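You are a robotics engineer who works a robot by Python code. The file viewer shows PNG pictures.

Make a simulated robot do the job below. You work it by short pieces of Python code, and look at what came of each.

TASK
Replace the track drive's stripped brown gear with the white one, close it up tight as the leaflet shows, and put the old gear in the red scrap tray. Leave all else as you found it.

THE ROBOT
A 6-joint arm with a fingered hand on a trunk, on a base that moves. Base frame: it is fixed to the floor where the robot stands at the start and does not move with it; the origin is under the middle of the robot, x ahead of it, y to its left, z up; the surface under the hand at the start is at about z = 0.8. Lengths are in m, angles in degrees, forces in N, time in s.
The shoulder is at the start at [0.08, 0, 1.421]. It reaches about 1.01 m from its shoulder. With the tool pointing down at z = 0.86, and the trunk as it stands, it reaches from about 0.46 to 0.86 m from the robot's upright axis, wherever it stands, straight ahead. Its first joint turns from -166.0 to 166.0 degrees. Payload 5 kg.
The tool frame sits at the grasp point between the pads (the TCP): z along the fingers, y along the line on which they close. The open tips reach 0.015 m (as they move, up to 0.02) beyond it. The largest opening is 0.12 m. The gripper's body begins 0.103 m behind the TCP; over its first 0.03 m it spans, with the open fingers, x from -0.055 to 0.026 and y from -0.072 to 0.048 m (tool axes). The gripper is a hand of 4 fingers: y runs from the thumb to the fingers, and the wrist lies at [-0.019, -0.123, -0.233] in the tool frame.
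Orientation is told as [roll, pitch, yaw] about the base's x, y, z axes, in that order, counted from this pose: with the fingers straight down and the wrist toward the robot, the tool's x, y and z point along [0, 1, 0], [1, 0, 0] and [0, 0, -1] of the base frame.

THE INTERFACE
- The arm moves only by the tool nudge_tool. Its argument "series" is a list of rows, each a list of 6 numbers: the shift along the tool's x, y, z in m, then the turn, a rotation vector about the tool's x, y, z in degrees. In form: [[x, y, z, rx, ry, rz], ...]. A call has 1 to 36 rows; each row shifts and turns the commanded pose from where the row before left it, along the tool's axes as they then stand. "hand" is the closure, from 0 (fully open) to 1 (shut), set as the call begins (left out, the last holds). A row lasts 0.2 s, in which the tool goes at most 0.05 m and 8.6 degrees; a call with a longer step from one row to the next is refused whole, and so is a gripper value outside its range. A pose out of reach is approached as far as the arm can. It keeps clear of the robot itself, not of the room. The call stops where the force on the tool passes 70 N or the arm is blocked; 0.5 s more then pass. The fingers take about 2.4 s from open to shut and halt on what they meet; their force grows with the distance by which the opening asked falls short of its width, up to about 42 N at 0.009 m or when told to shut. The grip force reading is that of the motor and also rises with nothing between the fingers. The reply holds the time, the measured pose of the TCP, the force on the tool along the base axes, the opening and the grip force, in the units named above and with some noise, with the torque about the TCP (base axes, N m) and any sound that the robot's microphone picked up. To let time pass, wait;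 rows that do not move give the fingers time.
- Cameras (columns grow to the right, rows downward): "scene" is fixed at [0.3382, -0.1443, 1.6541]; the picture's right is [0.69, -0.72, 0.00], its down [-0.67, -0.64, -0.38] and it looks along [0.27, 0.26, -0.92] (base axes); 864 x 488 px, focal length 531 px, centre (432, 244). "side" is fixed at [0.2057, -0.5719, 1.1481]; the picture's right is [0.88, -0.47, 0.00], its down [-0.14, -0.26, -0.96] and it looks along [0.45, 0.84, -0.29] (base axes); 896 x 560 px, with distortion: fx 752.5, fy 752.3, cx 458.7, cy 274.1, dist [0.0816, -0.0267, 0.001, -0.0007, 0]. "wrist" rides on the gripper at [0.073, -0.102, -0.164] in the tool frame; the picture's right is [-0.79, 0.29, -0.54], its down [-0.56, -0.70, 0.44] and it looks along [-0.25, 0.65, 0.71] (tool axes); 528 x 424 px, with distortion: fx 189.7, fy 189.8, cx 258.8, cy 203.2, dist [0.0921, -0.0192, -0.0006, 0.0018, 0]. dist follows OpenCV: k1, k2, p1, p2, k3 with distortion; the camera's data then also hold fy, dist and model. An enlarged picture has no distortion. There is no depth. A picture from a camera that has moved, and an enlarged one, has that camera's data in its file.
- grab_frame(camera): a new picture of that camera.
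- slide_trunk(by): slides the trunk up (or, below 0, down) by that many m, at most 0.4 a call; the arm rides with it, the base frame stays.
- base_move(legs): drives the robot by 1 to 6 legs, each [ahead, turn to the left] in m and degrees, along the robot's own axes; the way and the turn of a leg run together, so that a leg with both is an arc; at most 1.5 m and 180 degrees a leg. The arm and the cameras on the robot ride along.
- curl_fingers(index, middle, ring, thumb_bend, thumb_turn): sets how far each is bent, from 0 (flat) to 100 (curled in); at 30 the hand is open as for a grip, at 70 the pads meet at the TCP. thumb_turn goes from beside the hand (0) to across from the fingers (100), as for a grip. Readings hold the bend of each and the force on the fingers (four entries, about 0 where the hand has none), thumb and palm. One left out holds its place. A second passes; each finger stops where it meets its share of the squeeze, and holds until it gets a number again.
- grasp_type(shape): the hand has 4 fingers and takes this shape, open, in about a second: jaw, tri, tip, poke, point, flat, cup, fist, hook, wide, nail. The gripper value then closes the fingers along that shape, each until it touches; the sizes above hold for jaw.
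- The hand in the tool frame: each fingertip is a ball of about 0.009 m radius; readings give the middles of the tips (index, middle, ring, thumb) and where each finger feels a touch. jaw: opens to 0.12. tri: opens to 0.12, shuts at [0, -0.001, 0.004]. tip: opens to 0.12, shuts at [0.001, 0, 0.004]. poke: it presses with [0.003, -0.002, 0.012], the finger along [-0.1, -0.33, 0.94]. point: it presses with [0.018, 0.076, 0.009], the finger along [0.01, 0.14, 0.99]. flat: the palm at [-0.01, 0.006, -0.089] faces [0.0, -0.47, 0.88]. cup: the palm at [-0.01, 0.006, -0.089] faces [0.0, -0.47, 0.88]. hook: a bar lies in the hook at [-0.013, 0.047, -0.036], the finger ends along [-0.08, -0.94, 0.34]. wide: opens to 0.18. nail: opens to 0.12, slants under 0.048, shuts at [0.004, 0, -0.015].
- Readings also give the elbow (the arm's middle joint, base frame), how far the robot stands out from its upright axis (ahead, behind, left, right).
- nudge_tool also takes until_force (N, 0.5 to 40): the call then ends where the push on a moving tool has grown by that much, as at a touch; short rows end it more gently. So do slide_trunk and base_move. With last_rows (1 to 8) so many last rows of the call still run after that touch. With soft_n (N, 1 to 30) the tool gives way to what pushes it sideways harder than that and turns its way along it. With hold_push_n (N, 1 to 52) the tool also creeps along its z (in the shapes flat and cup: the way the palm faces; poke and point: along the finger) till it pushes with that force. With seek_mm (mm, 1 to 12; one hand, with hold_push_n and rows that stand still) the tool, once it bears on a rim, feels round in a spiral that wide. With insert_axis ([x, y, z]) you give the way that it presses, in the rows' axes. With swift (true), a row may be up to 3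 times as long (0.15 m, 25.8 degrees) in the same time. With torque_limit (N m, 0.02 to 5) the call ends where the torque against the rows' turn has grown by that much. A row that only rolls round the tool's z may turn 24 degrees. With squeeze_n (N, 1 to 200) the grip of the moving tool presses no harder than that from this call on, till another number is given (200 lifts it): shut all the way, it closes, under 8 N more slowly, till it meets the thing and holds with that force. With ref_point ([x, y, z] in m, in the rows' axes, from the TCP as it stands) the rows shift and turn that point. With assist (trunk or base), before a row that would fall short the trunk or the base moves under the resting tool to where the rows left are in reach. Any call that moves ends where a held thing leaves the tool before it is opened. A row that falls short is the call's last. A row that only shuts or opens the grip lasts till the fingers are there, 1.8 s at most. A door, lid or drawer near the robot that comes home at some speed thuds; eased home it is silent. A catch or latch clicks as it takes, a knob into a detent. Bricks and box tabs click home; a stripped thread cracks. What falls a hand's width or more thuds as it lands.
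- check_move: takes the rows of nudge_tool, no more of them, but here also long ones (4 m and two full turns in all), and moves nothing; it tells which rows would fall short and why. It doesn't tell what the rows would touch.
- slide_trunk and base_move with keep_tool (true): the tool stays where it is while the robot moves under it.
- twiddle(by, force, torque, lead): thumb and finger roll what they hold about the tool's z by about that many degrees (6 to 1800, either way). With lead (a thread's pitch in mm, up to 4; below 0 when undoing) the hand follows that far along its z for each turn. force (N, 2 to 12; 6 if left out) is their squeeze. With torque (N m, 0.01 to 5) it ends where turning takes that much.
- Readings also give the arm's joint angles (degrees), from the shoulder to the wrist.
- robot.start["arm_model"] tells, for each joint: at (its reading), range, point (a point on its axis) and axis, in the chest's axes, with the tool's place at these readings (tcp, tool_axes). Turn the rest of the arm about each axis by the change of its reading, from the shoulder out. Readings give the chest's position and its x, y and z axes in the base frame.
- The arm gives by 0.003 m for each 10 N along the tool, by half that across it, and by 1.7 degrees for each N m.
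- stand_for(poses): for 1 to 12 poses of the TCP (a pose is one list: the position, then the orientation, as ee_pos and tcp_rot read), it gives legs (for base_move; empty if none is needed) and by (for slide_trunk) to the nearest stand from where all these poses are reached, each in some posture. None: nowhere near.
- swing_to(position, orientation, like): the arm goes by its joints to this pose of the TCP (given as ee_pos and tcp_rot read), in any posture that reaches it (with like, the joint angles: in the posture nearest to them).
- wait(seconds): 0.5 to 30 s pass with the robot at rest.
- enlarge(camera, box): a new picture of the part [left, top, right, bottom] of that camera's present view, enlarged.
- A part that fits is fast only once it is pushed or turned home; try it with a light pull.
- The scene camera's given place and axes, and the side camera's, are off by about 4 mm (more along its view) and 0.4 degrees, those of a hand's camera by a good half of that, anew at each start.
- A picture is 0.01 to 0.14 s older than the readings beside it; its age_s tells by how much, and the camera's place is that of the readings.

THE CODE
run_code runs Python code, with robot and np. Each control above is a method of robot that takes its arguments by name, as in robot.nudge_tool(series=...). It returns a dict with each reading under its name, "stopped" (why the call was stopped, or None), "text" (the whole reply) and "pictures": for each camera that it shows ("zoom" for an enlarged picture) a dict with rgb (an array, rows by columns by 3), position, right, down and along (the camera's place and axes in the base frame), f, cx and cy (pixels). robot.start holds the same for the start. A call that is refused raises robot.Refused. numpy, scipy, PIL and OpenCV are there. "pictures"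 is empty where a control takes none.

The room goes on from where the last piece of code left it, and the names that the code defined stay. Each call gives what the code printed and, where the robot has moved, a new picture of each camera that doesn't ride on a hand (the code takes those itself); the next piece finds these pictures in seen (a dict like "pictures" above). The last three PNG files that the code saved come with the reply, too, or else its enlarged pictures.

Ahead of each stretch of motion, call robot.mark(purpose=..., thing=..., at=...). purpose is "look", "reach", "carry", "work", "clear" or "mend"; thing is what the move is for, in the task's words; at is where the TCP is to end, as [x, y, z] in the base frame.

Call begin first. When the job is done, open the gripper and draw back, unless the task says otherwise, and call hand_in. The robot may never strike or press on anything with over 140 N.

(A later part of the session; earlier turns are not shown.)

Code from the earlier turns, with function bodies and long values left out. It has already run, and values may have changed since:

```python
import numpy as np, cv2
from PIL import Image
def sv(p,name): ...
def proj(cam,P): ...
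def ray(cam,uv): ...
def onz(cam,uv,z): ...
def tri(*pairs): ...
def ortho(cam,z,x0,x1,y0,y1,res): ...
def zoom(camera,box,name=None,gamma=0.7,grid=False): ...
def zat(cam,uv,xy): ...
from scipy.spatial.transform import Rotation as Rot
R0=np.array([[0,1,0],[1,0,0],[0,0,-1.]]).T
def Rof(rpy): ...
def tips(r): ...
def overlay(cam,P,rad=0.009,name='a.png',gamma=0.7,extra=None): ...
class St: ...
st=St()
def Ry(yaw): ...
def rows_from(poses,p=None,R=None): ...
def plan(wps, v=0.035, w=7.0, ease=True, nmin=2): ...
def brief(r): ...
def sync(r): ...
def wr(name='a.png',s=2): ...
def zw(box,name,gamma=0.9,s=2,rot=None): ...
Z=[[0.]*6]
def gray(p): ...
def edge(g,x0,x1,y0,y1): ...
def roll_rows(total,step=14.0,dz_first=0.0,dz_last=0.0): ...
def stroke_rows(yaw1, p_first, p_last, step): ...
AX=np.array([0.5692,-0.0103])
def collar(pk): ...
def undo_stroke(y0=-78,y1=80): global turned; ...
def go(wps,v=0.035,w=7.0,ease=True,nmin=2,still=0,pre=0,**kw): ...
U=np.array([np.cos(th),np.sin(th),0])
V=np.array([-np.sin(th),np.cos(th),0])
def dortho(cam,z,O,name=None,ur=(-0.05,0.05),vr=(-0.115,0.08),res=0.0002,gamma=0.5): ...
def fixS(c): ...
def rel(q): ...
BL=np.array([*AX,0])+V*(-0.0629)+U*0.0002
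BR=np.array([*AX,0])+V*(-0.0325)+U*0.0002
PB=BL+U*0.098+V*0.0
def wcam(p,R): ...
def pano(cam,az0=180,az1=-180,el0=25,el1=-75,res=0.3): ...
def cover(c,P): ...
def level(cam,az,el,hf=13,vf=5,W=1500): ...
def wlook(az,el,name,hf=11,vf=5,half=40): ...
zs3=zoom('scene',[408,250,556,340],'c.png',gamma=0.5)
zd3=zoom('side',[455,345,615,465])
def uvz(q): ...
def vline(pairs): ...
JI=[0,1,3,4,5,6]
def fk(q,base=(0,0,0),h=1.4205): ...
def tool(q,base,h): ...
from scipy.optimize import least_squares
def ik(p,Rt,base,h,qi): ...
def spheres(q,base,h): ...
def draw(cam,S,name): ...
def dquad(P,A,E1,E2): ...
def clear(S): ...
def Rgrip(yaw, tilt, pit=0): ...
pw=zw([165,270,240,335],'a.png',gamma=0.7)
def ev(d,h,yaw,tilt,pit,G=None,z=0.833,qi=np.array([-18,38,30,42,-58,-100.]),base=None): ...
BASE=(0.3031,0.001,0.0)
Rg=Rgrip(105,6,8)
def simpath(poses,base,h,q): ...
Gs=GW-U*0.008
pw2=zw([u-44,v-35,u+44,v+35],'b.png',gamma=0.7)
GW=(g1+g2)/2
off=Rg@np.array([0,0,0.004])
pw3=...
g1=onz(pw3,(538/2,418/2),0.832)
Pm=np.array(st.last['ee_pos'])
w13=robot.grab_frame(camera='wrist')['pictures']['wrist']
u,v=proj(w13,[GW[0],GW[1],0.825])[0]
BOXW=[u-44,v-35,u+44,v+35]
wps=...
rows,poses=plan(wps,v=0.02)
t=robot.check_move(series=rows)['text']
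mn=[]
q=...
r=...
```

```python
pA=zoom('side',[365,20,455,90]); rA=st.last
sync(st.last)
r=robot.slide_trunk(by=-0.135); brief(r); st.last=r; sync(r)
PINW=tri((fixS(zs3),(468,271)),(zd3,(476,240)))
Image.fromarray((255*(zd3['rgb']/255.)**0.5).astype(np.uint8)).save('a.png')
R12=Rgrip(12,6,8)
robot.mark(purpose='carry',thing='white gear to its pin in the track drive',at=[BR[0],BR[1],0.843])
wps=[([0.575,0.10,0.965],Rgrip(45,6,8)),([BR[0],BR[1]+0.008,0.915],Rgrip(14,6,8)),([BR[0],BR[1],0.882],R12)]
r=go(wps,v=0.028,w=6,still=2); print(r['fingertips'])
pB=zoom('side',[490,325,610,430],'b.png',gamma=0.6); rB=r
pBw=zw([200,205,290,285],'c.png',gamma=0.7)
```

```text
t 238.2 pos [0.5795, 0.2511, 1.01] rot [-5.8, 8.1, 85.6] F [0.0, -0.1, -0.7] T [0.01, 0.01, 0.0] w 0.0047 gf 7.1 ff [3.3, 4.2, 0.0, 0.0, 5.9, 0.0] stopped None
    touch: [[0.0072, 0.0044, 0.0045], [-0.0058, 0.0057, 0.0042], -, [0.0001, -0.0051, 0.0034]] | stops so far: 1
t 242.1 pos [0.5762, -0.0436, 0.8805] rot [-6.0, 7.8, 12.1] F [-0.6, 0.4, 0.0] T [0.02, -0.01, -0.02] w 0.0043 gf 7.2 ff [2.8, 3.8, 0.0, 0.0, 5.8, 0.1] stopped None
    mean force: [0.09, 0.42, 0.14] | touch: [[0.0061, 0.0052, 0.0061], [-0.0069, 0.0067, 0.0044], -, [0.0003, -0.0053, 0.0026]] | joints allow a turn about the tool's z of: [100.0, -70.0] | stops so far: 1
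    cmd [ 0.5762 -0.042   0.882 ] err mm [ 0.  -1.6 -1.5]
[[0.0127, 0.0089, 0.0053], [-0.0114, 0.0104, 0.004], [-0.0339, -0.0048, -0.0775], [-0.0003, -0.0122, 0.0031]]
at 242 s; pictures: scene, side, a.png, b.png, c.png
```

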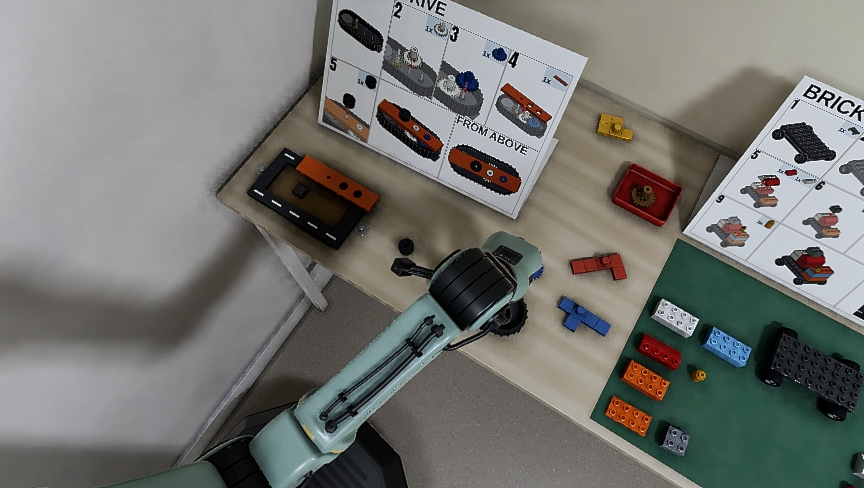

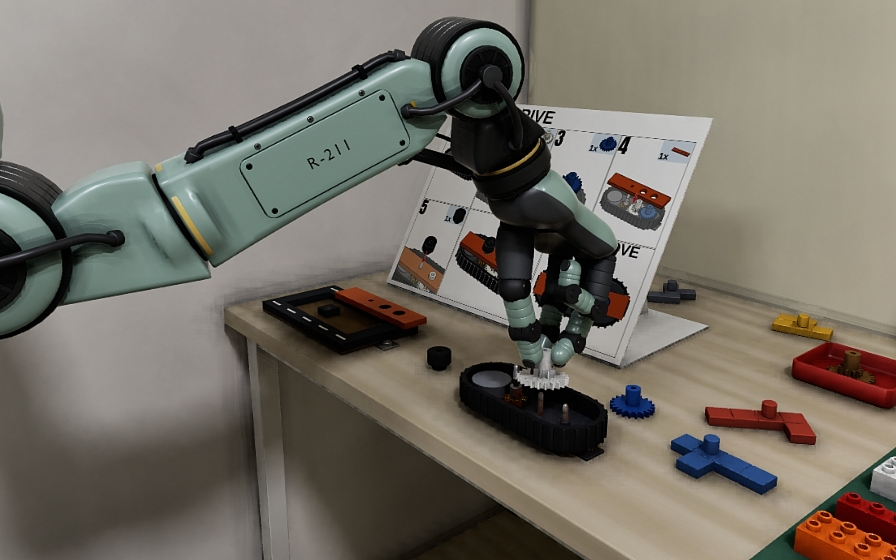

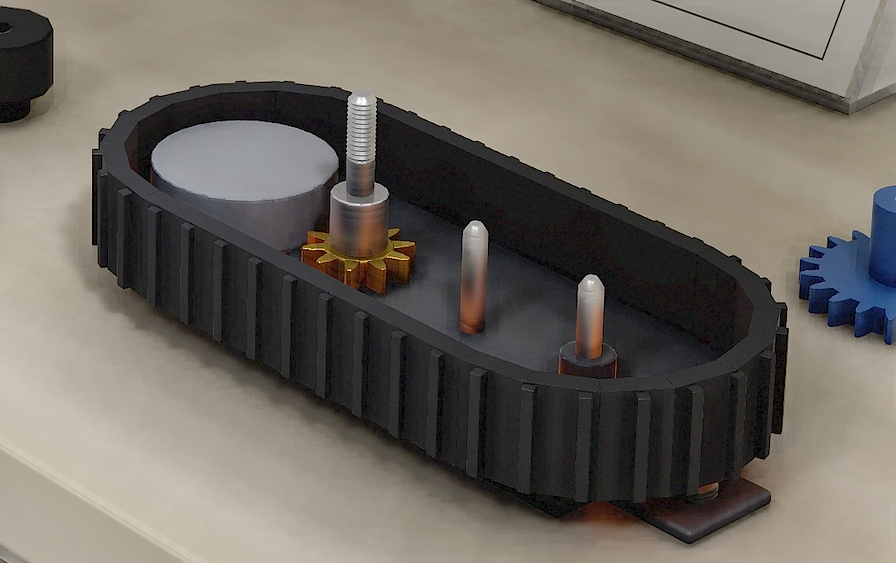

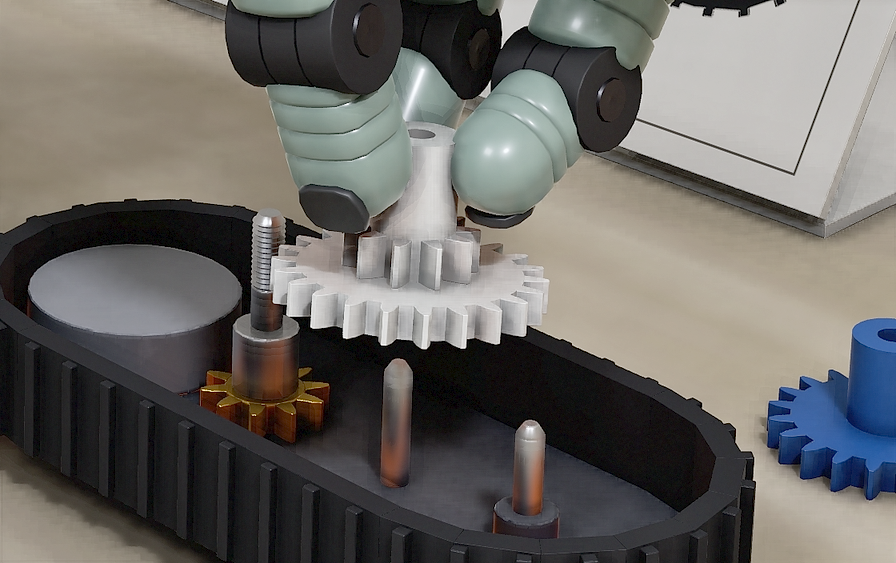

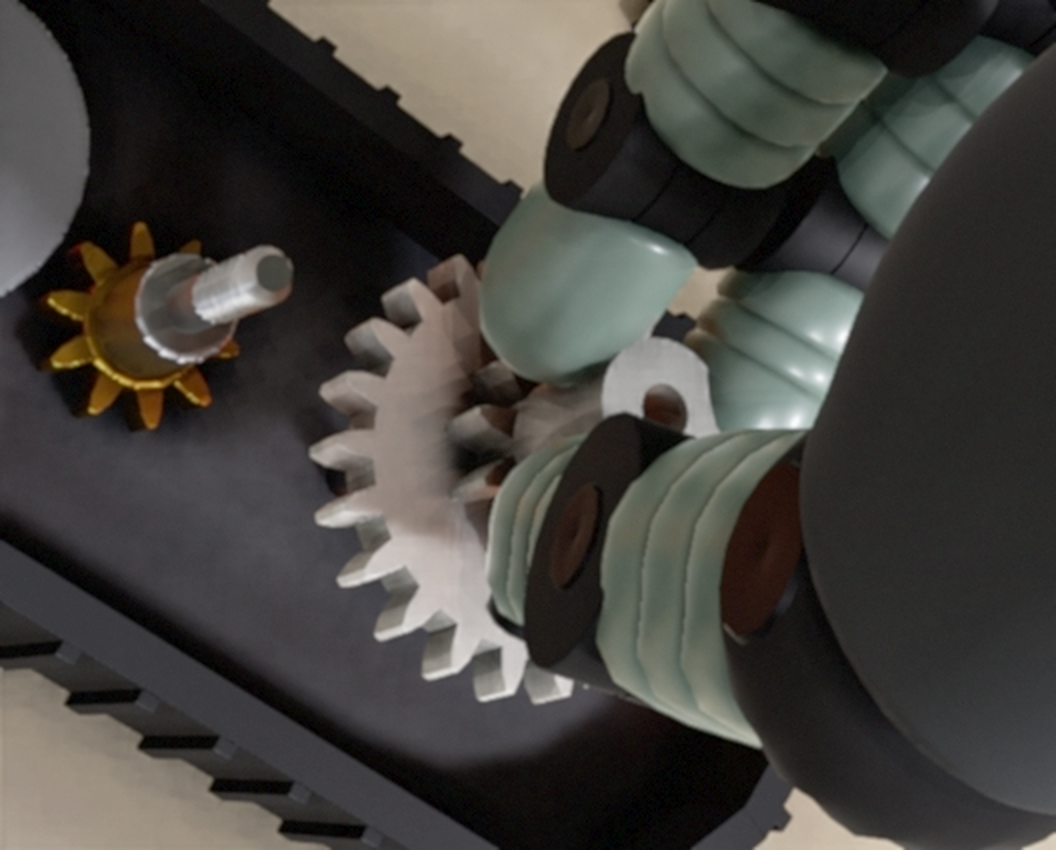

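```python
def crop(cam,box,s,name,gamma=0.7,grid=20):
    x0,y0,x1,y1=box; im=(255*(cam['rgb'][y0:y1,x0:x1]/255.)**gamma).astype(np.uint8)
    im=cv2.resize(im,None,fx=s,fy=s,interpolation=cv2.INTER_CUBIC)
    for x in range((x0//grid+1)*grid,x1,grid):
        X=int((x-x0+0.5)*s); cv2.line(im,(X,0),(X,8),(255,0,0),1); cv2.putText(im,str(x),(X-12,20),0,0.4,(255,0,0),1)
    for y in range((y0//grid+1)*grid,y1,grid):
        Y=int((y-y0+0.5)*s); cv2.line(im,(0,Y),(8,Y),(255,0,0),1); cv2.putText(im,str(y),(10,Y+4),0,0.4,(255,0,0),1)
    if name: Image.fromarray(im).save(name)
    return im
PW_=tri((fixS(zs3),(468,271.5)),(zd3,(475,223))); PBL=tri((fixS(zs3),(557,323)),(zd3,(592,277))); PP=tri((fixS(zs3),(378,197)),(zd3,(362,94)))
print(rel(PW_[0]),PW_[1],rel(PBL[0]),PBL[1],rel(PP[0]),PP[1])
print('pinion top z',zat(zd3,(359,252),AX),'floor z',zat(zd3,(472,328),BR),'blue collar',zat(zd3,(588,353),BL))
crop(pB,(260,110,560,360),4,'a.png',gamma=0.9)
dortho(fixS(zs3),0.8185,AX,'b.png',ur=(-0.02,0.02),vr=(-0.03,0.02),res=0.00005)
```

```text
(np.float64(0.06), np.float64(-32.72), np.float64(0.8359)) [0.3, 0.3] (np.float64(0.7), np.float64(-62.74), np.float64(0.8353)) [0.63, 0.63] (np.float64(0.39), np.float64(-0.21), np.float64(0.8526)) [0.06, 0.06]
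pinion top z 0.817205895885034 floor z 0.8126900763265943 blue collar 0.819484463459075
at 242 s; pictures: a.png, b.png
```

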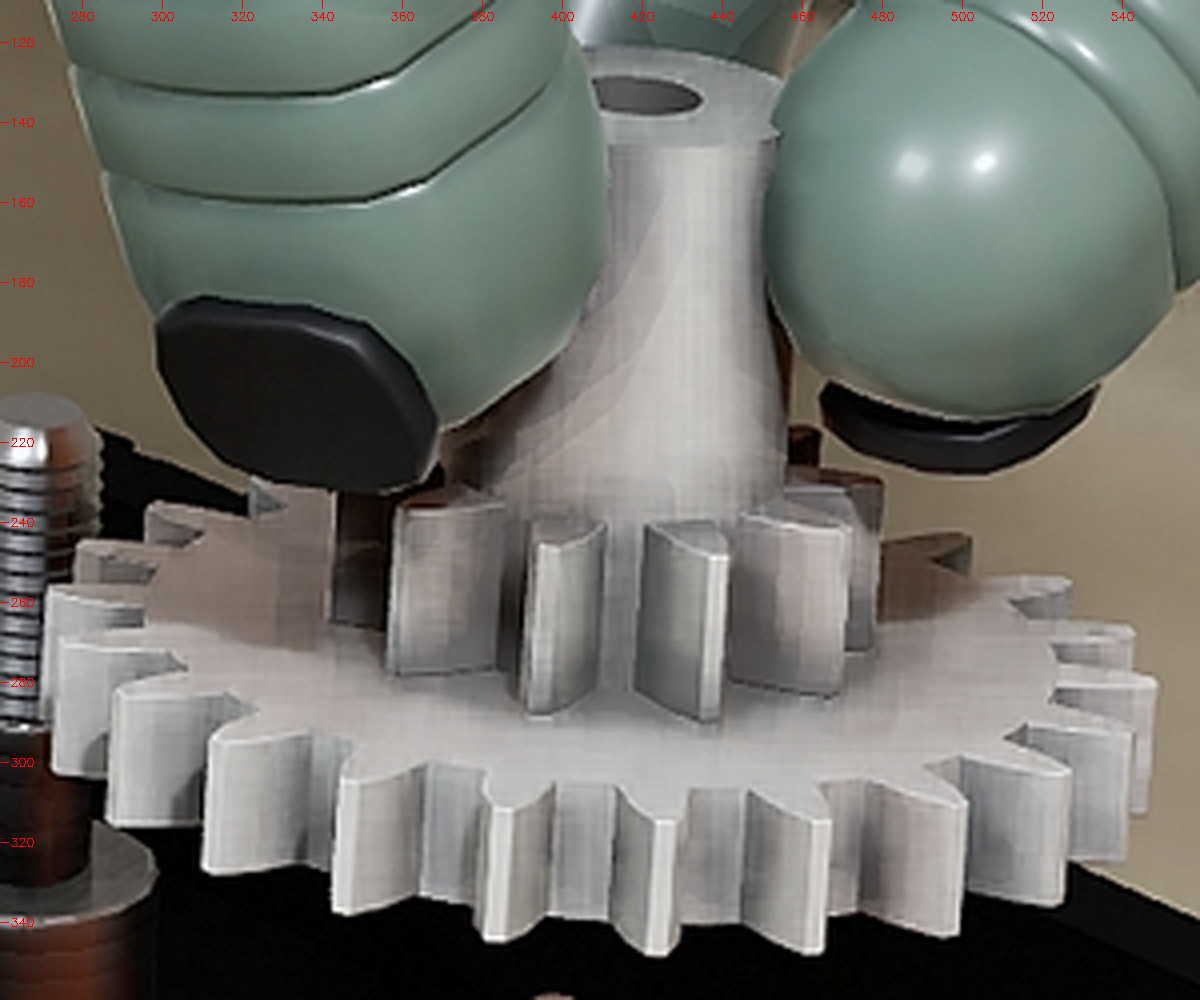

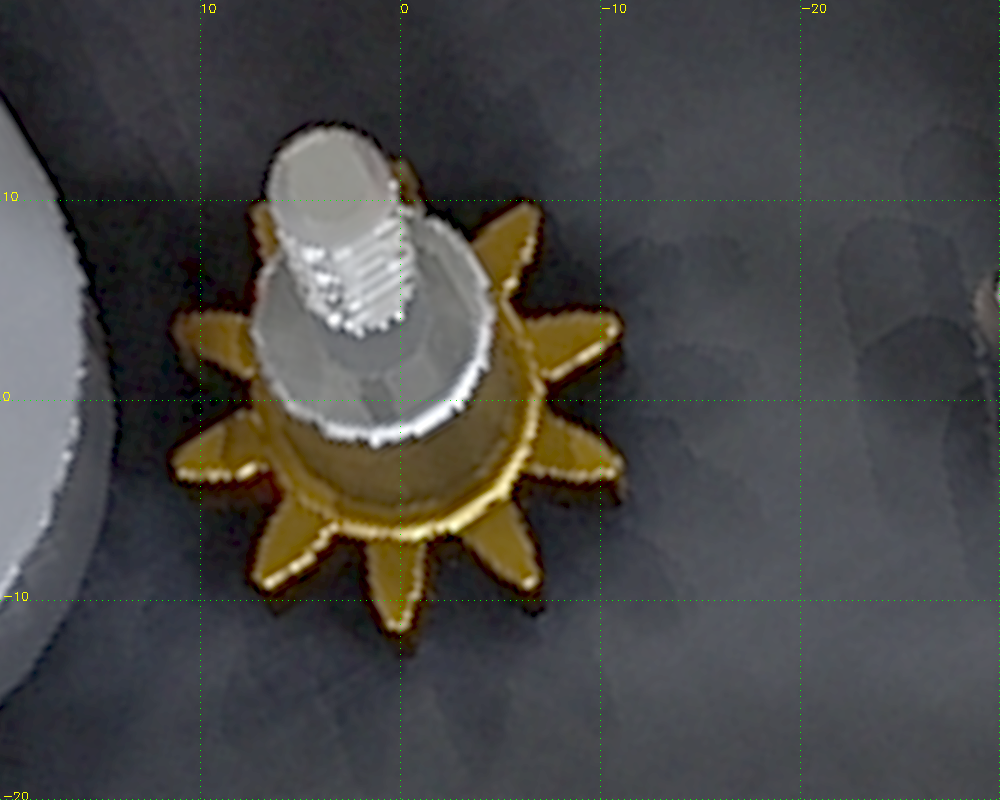

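```python
PINW=np.array([*AX,0])+V*(-0.0324)+U*0.0003; PINB=np.array([*AX,0])+V*(-0.0628)+U*0.0004; POST=np.array([*AX,0.8527])+U*0.0003+V*(-0.0001)
def c2(p,x0=260,y0=110,s=4): return np.array([p[0]/s+x0-0.5,p[1]/s+y0-0.5])
top={0:(150,508),1:(79,545),2:(48,590),3:(60,647),4:(117,695),5:(214,740),6:(347,778),7:(502,806),8:(665,820),9:(822,820),10:(962,803),11:(1068,772),12:(1133,731),13:(1156,683),14:(1132,629),15:(1070,580),16:(968,536)}
bot={3:(53,772),4:(110,822),5:(206,870),6:(340,910),7:(495,939),8:(658,953),9:(815,952),10:(954,934),11:(1061,902),12:(1125,858),13:(1145,810)}
wb=[(430,272),(385,297),(347,340),(322,390),(311,453),(316,519),(339,582),(377,636),(427,676),(484,700),(545,703)]
def gpts(x,ks,z,N=22,rad=None):
    R=Rot.from_rotvec([x[3],x[4],0]).as_matrix(); a=x[5]+np.array(ks)*2*np.pi/N; rad=x[6] if rad is None else rad
    return x[:3]+np.stack([rad*np.cos(a),rad*np.sin(a),np.full(len(a),z)],-1)@R.T
def resid(x,k0):
    e=[(proj(pB,gpts(x,list(top),x[7]))-np.array([c2(v) for v in top.values()])).ravel(),(proj(pB,gpts(x,list(bot),0))-np.array([c2(v) for v in bot.values()])).ravel(),(proj(pB,gpts(x,[0],x[8],rad=0))[0]-c2((640,95)))*2]
    c=dict(pBw); c['position']=pBw['position']+x[9:12]
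    e+=[((proj(c,gpts(x,k0+np.arange(len(wb)),0))-np.array(wb)/2)*0.7).ravel(),(proj(c,gpts(x,[0],x[8],rad=0))[0]-np.array([665,408])/2)*2,(proj(c,POST)[0]-np.array([273,272])/2)*3,x[9:12]/0.001]
    return np.concatenate(e)
best=None
for k0 in range(-8,0):
    s=least_squares(resid,np.r_[BR[0],BR[1],0.85,0,0,np.radians(110),0.024,0.006,0.031,0,0,0],args=(k0,),x_scale=np.r_[[1e-3]*3,[0.01]*3,[1e-3]*6])
    if best is None or s.cost<best[0].cost: best=(s,k0)
s,k0=best; x=s.x; print(k0,np.sqrt(2*s.cost/len(s.fun)))
print('bottom centre',x[:3].round(4),'minus pin',((x[:3]-PINW)*1000).round(2)[:2],'tilt',np.degrees(x[3:5]).round(2),'phase vs 102',((np.degrees(x[5])-102+8.18)%16.364-8.18).round(2),'r,t,H',x[6:9].round(4),'dcam',(x[9:]*1000).round(2))
XG=x.copy(); print(rB['ee_pos'],st.p)
```

```text
-3 0.6304885397538529
bottom centre [ 0.5754 -0.0459  0.8491] minus pin [-0.86 -3.99] tilt [-4.34  5.11] phase vs 102 -7.1 r,t,H [0.0238 0.0058 0.03  ] dcam [ 1.09  0.66 -0.82]
[0.5762, -0.0436, 0.8805] [ 0.57615276 -0.04204821  0.882     ]
at 242 s; pictures: none, as the robot has not moved
```

```python
Ph=np.array(rB['ee_pos']); Rh_=Rof(rB['tcp_rot'])
Rfix=Rot.from_euler('z',7.1,degrees=True).as_matrix()@Rot.from_rotvec([XG[3],XG[4],0]).as_matrix().T
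Rdes=Rfix@st.R; dGH=Rfix@(Ph-XG[:3]); print(dGH,Rot.from_matrix(Rdes@R0.T).as_euler('xyz',degrees=True))
tgt=np.array([PINW[0],PINW[1],0.840])+dGH
r=go([(tgt+np.array([0,0,0.005]),Rdes),(tgt,Rdes)],v=0.002,w=2.0,still=2); rC=r; print(r['fingertips'])
pC=zoom('side',[490,325,610,430],gamma=0.6); crop(pC,(250,160,550,410),4,'a.png',gamma=0.9)
pCw=zw([200,205,290,285],'b.png',gamma=0.7)
```

```text
[-0.00195641 -0.00031016  0.031465  ] [-2.8182959   2.09124647 19.38027145]
t 244.6 pos [0.5744, -0.0415, 0.8703] rot [-3.0, 1.9, 19.4] F [-0.1, 0.0, -0.7] T [-0.03, 0.02, -0.02] w 0.0033 gf 7.0 ff [2.5, 4.5, 0.0, 0.1, 5.9, 0.1] stopped None
    mean force: [0.0, 0.14, 0.19] | touch: [[0.006, 0.005, 0.0061], [-0.0069, 0.0054, 0.0045], -, [0.0004, -0.0059, 0.0027]] | joints allow a turn about the tool's z of: [120.0, -80.0] | stops so far: 1
    cmd [ 0.5743 -0.0422  0.8715] err mm [ 0.1  0.7 -1.2]
[[0.0127, 0.0089, 0.0053], [-0.0121, 0.0091, 0.0044], [-0.0339, -0.0048, -0.0775], [-0.0003, -0.0122, 0.0031]]
at 245 s; pictures: scene, side, a.png, b.png
```

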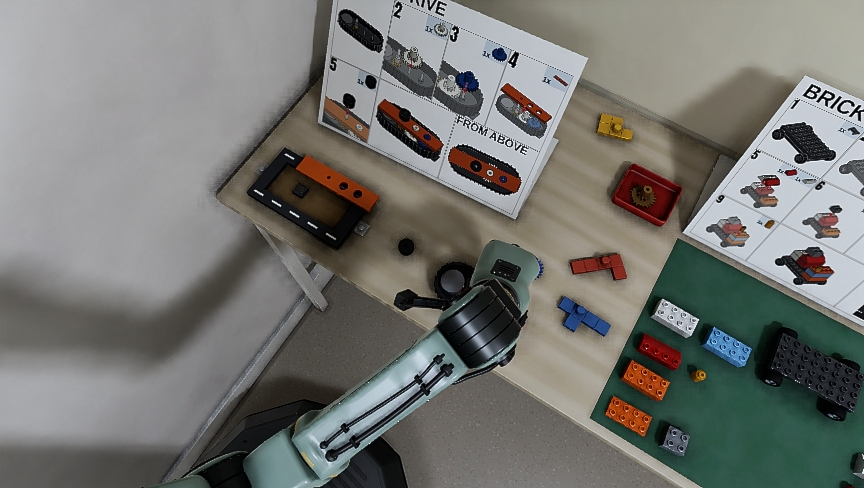

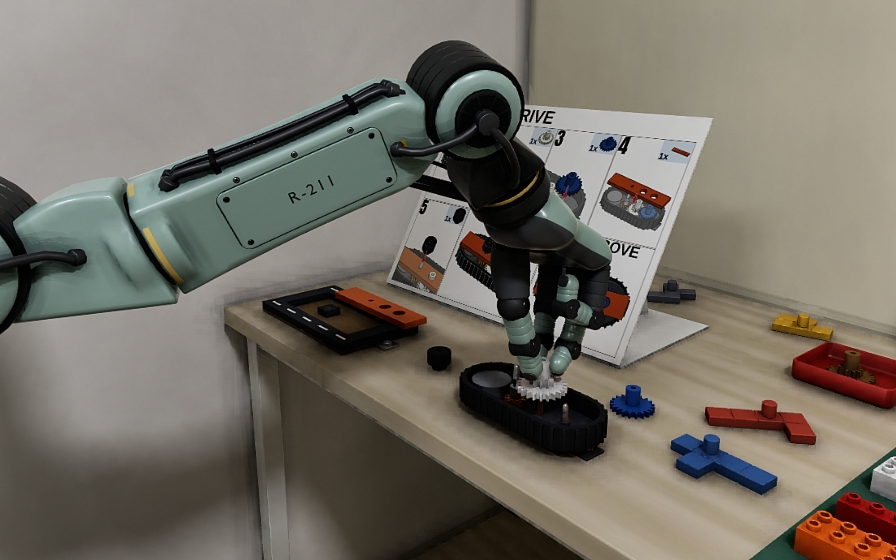

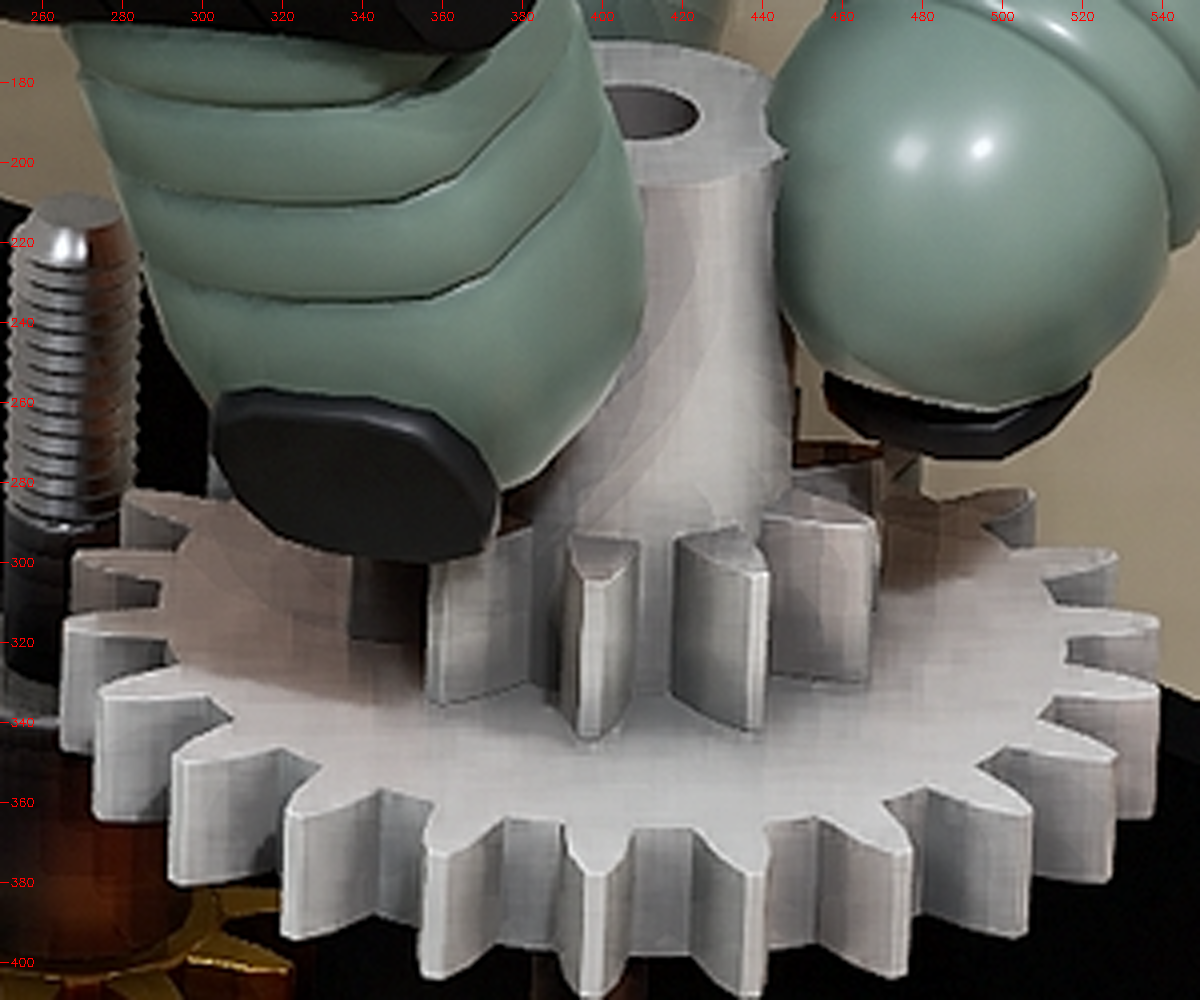

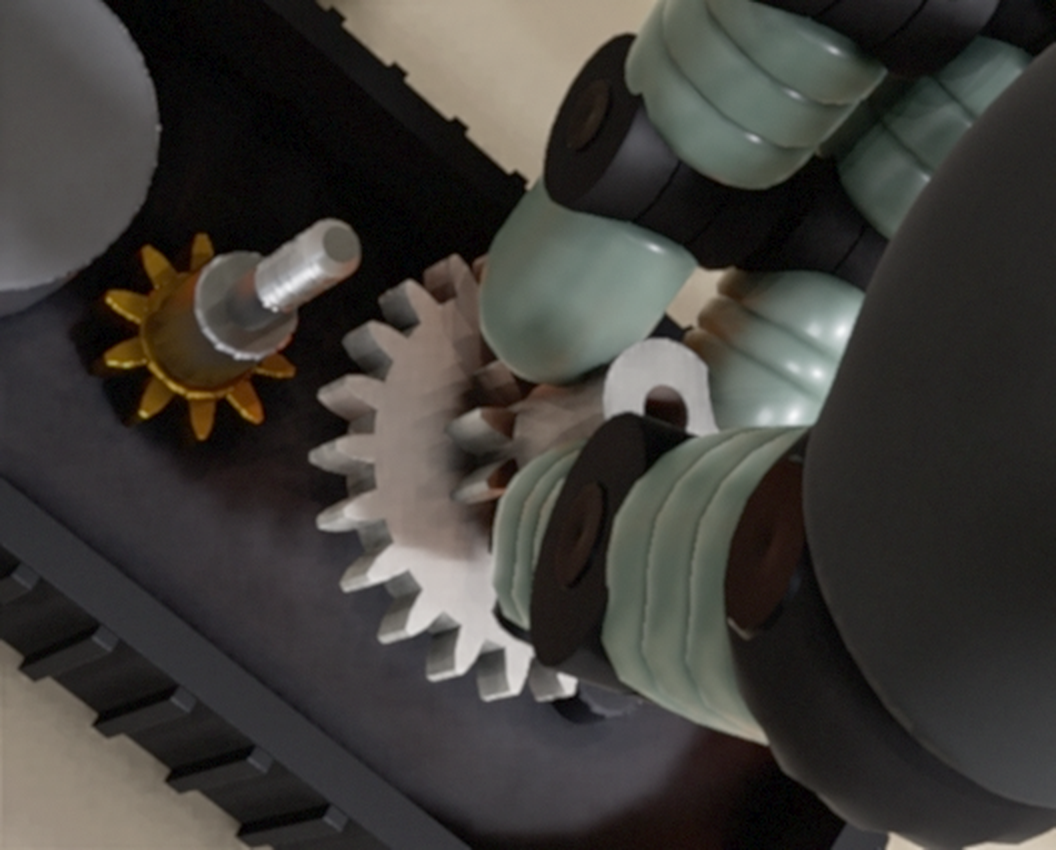

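```python
def fitgear(ps,top,bot,hole,org,pw_,wb,whole,wref,x0,N=22,k0s=range(-8,1)):
    cc=lambda v:c2(v,*org)
    def resid(x,k0):
        e=[(proj(ps,gpts(x,list(top),x[7],N))-np.array([cc(v) for v in top.values()])).ravel(),(proj(ps,gpts(x,list(bot),0,N))-np.array([cc(v) for v in bot.values()])).ravel(),(proj(ps,gpts(x,[0],x[8],rad=0))[0]-cc(hole))*2]
        c=dict(pw_); c['position']=pw_['position']+x[9:12]
        e+=[((proj(c,gpts(x,k0+np.arange(len(wb)),0,N))-np.array(wb)/2)*0.7).ravel(),(proj(c,gpts(x,[0],x[8],rad=0))[0]-np.array(whole)/2)*2,x[9:12]/0.001]
        for P,uv in wref: e.append((proj(c,P)[0]-np.array(uv)/2)*3)
        return np.concatenate(e)
    best=None
    for k0 in k0s:
        s=least_squares(resid,x0,args=(k0,),x_scale=np.r_[[1e-3]*3,[0.01]*3,[1e-3]*6])
        if best is None or s.cost<best[0].cost: best=(s,k0)
    s,k0=best; print('k0',k0,'rms',np.sqrt(2*s.cost/len(s.fun)).round(2)); return s.x
top={0:(130,494),1:(77,556),2:(66,622),3:(100,692),4:(176,757),5:(292,811),6:(436,850),7:(594,871),8:(755,871),9:(902,850),10:(1027,809),11:(1113,755),12:(1157,689),13:(1156,620),14:(1113,553),15:(1030,492)}
bot={2:(63,748),3:(96,818),4:(172,882),5:(288,936),6:(432,976),7:(590,997),8:(751,996),9:(898,975),10:(1023,935),11:(1109,879),12:(1153,815)}
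wb=[(427,272),(382,298),(345,341),(320,393),(310,457),(317,523),(342,585),(380,639),(431,678),(488,699),(548,700)]
x=fitgear(pC,top,bot,(640,112),(250,160),pCw,wb,(665,407),[(POST,(340,243))],np.r_[PINW[:2],0.84,0,0,np.radians(110),0.024,0.006,0.03,0,0,0])
print('bottom centre',x[:3].round(4),'minus pin',((x[:3]-PINW)*1000).round(2)[:2],'tilt',np.degrees(x[3:5]).round(2),'phase vs 102',((np.degrees(x[5])-102+8.18)%16.364-8.18).round(2),'r,t,H',x[6:9].round(4),'dcam',(x[9:]*1000).round(2))
XG=x.copy(); print('pin top in side zoom',proj(pC,[PINW[0],PINW[1],0.8358]))
```

```text
k0 -3 rms 0.74
bottom centre [ 0.5767 -0.0427  0.8388] minus pin [ 0.49 -0.75] tilt [0.5  0.11] phase vs 102 1.34 r,t,H [0.0238 0.006  0.03  ] dcam [ 0.48  1.31 -1.74]
pin top in side zoom [[395.79968678 361.05115063]]
at 245 s; pictures: none, as the robot has not moved
```

```python
robot.mark(purpose='work',thing='white gear: set it on its pin, in mesh',at=[PINW[0],PINW[1],0.845])
Rd2=Rot.from_euler('z',-1.2,degrees=True).as_matrix()@st.R
p0=st.p+np.array([-0.0002,0.0003,0])
r=go([(p0+np.array([0,0,-0.002]),Rd2),([p0[0],p0[1],0.842],Rd2)],v=0.002,ease=False,until_force=3); print(r['fingertips'])
pD=zoom('side',[490,340,610,440],'a.png',gamma=0.6)
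pDw=zw([200,205,290,285],'b.png',gamma=0.7)
```

```text
t 248.3 pos [0.5745, -0.042, 0.8448] rot [-3.0, 1.9, 18.4] F [-0.5, 0.6, 1.2] T [0.02, -0.01, 0.0] w 0.0052 gf 7.4 ff [3.6, 4.3, 0.0, 0.0, 6.6, 0.0] stopped stopped in row 15: the force on the tool changed by as much as was asked; the commanded pose now lies on the row's line, as far along as the tool got
    touch: [[0.0061, 0.0051, 0.0049], [-0.007, 0.0062, 0.0042], -, [0.0006, -0.0048, 0.0032]] | joints allow a turn about the tool's z of: [120.0, -90.0] | stops so far: 1 | stopped in row 15: the force on the tool changed by as much as was asked; the commanded pose now lies on the row's line, as far along as the tool got
    cmd [ 0.5741 -0.0419  0.8448] err mm [ 0.4 -0.1  0. ]
[[0.0127, 0.0089, 0.0053], [-0.0111, 0.0096, 0.0045], [-0.0339, -0.0048, -0.0775], [-0.0003, -0.0122, 0.0031]]
at 248 s; pictures: scene, side, a.png, b.png
```

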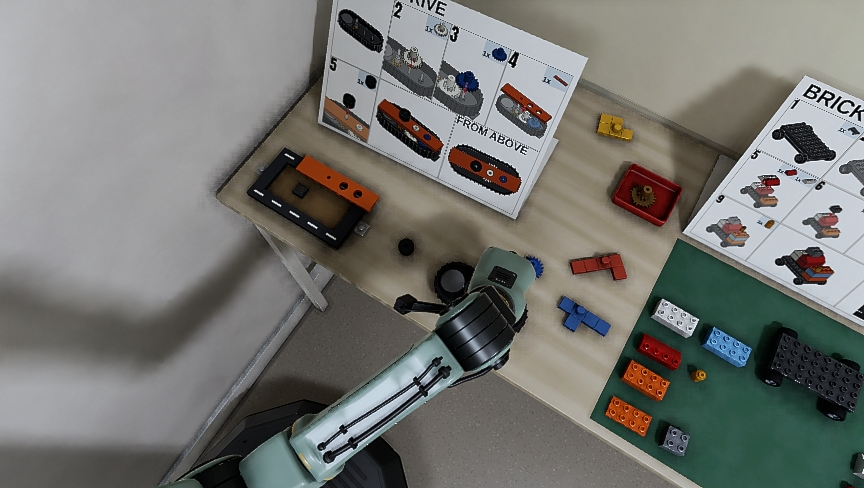

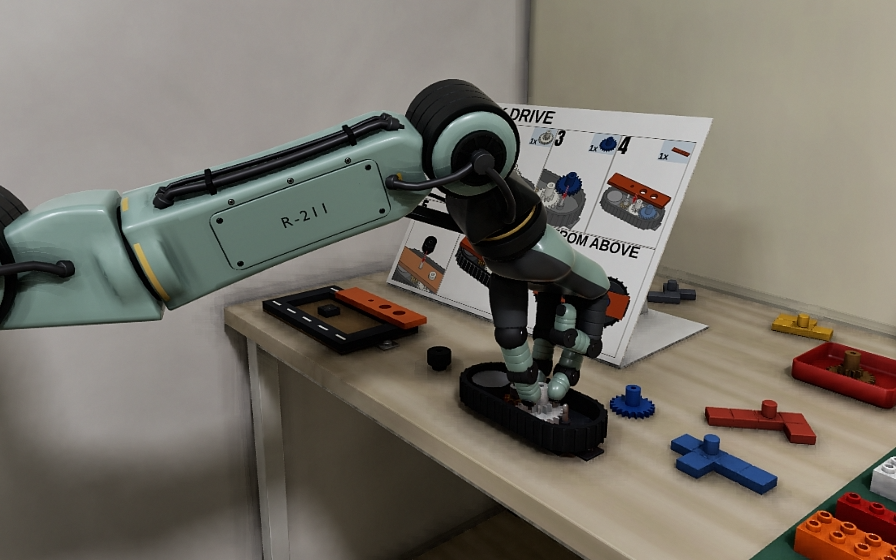

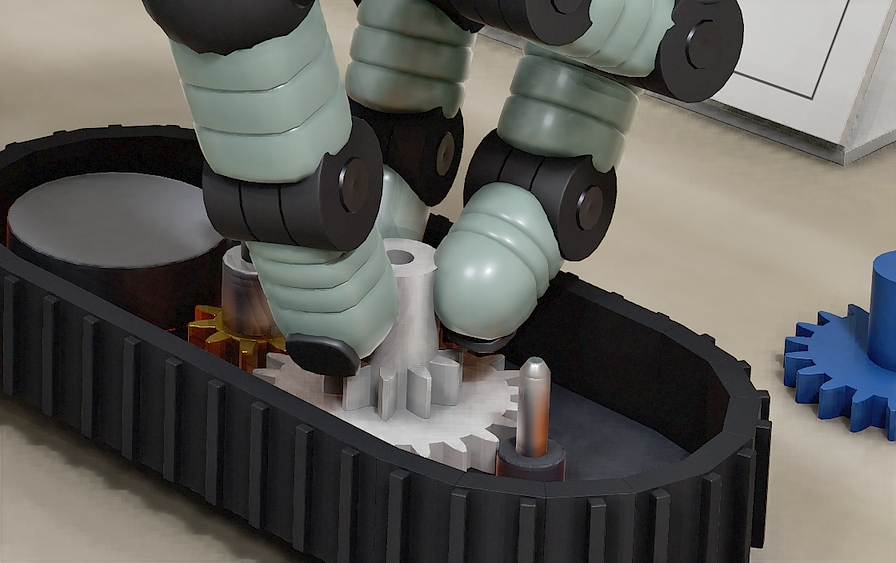

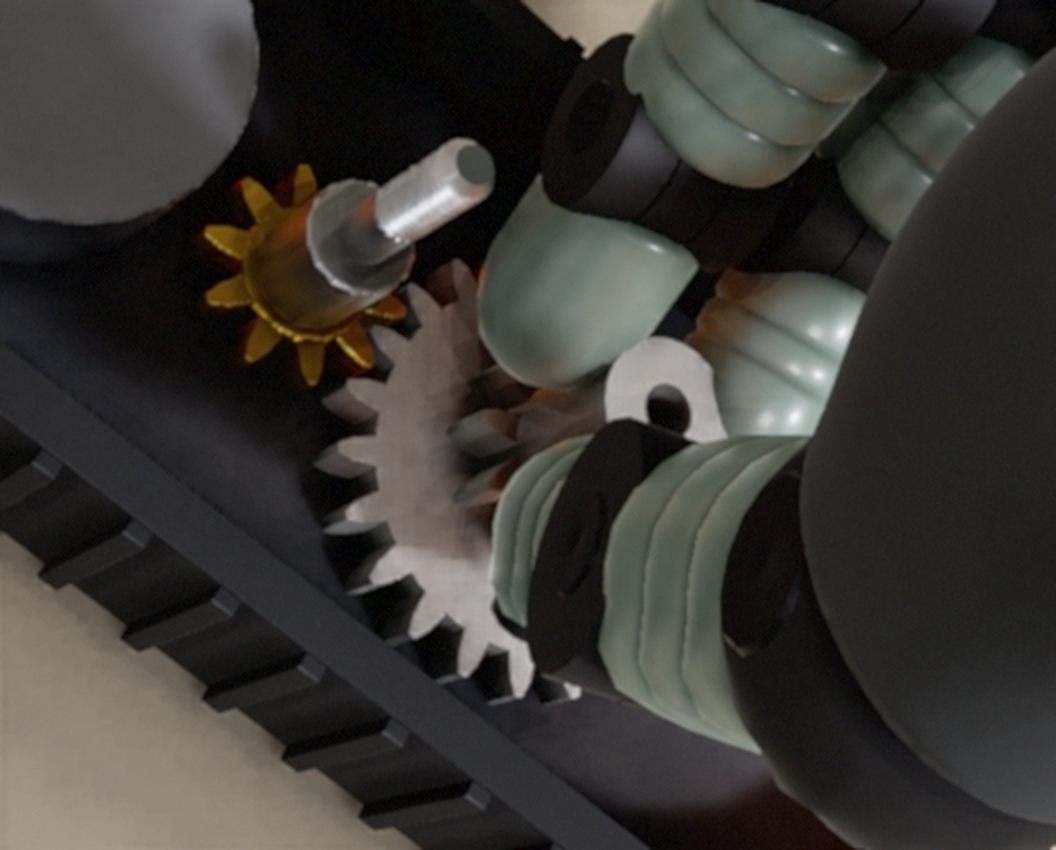

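```python
print('hub top',zat(pD,(400,257),PINW))
b1=onz(fixS(zs3),(709,75),0.8235); print('blue at',b1,PB)
dortho(fixS(zs3),0.806,b1,'c.png',ur=(-0.03,0.03),vr=(-0.03,0.03),res=0.00007)
robot.mark(purpose='clear',thing='white gear',at=[st.p[0],st.p[1],0.875])
r=robot.nudge_tool(series=Z*2,hand=0.84); brief(r)
p0=st.p.copy()
r=go([(p0+np.array([0,0,0.02]),None),(p0+np.array([0.012,-0.001,0.034]),Ry(15))],v=0.015)
robot.mark(purpose='reach',thing='blue gear',at=[b1[0],b1[1],0.823])
r=go([([b1[0]-0.025,b1[1]+0.002,0.872],Ry(12)),([b1[0],b1[1],0.846],Ry(12))],v=0.025,still=1,hand=0.80)
pE=zoom('side',[500,355,610,440],gamma=0.6); crop(pE,(200,100,560,400),3,'a.png',gamma=0.8)
pEw=zw([195,205,285,285],'b.png',gamma=0.6)
```

```text
hub top 0.842683628352284
blue at [ 0.67753395 -0.05222184  0.8235    ] [ 0.67833174 -0.05140856  0.        ]
t 249.8 pos [0.5746, -0.0421, 0.8443] rot [-3.0, 1.9, 18.4] F [0.1, 0.0, 0.4] T [0.01, -0.02, 0.01] w 0.0199 gf 0.1 ff [0.0, 0.0, 0.1, 0.0, 0.1, 0.0] stopped None
    mean force: [-0.06, 0.19, 0.47] | joints allow a turn about the tool's z of: [120.0, -90.0] | stops so far: 1
t 251.2 pos [0.585, -0.0422, 0.8773] rot [-0.2, 0.1, 15.0] F [-0.3, -0.3, -0.5] T [-0.01, 0.03, 0.01] w 0.0199 gf 0.2 ff [0.1, 0.0, 0.0, 0.0, 0.1, 0.0] stopped None
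    joints allow a turn about the tool's z of: [110.0, -80.0] | stops so far: 1
    cmd [ 0.5861 -0.0429  0.8788] err mm [-1.1  0.7 -1.5]
t 252.9 pos [0.6765, -0.0536, 0.8447] rot [0.1, 0.1, 11.7] F [-1.4, -0.6, 0.3] T [-0.03, -0.02, -0.01] w 0.0237 gf 0.1 ff [0.0, 0.0, 0.0, 0.1, 0.0, 0.0] stopped None
    joints allow a turn about the tool's z of: [140.0, -90.0] | stops so far: 1
    cmd [ 0.6775 -0.0522  0.846 ] err mm [-1.  -1.4 -1.3]
at 253 s; pictures: scene, side, c.png, a.png, b.png
```

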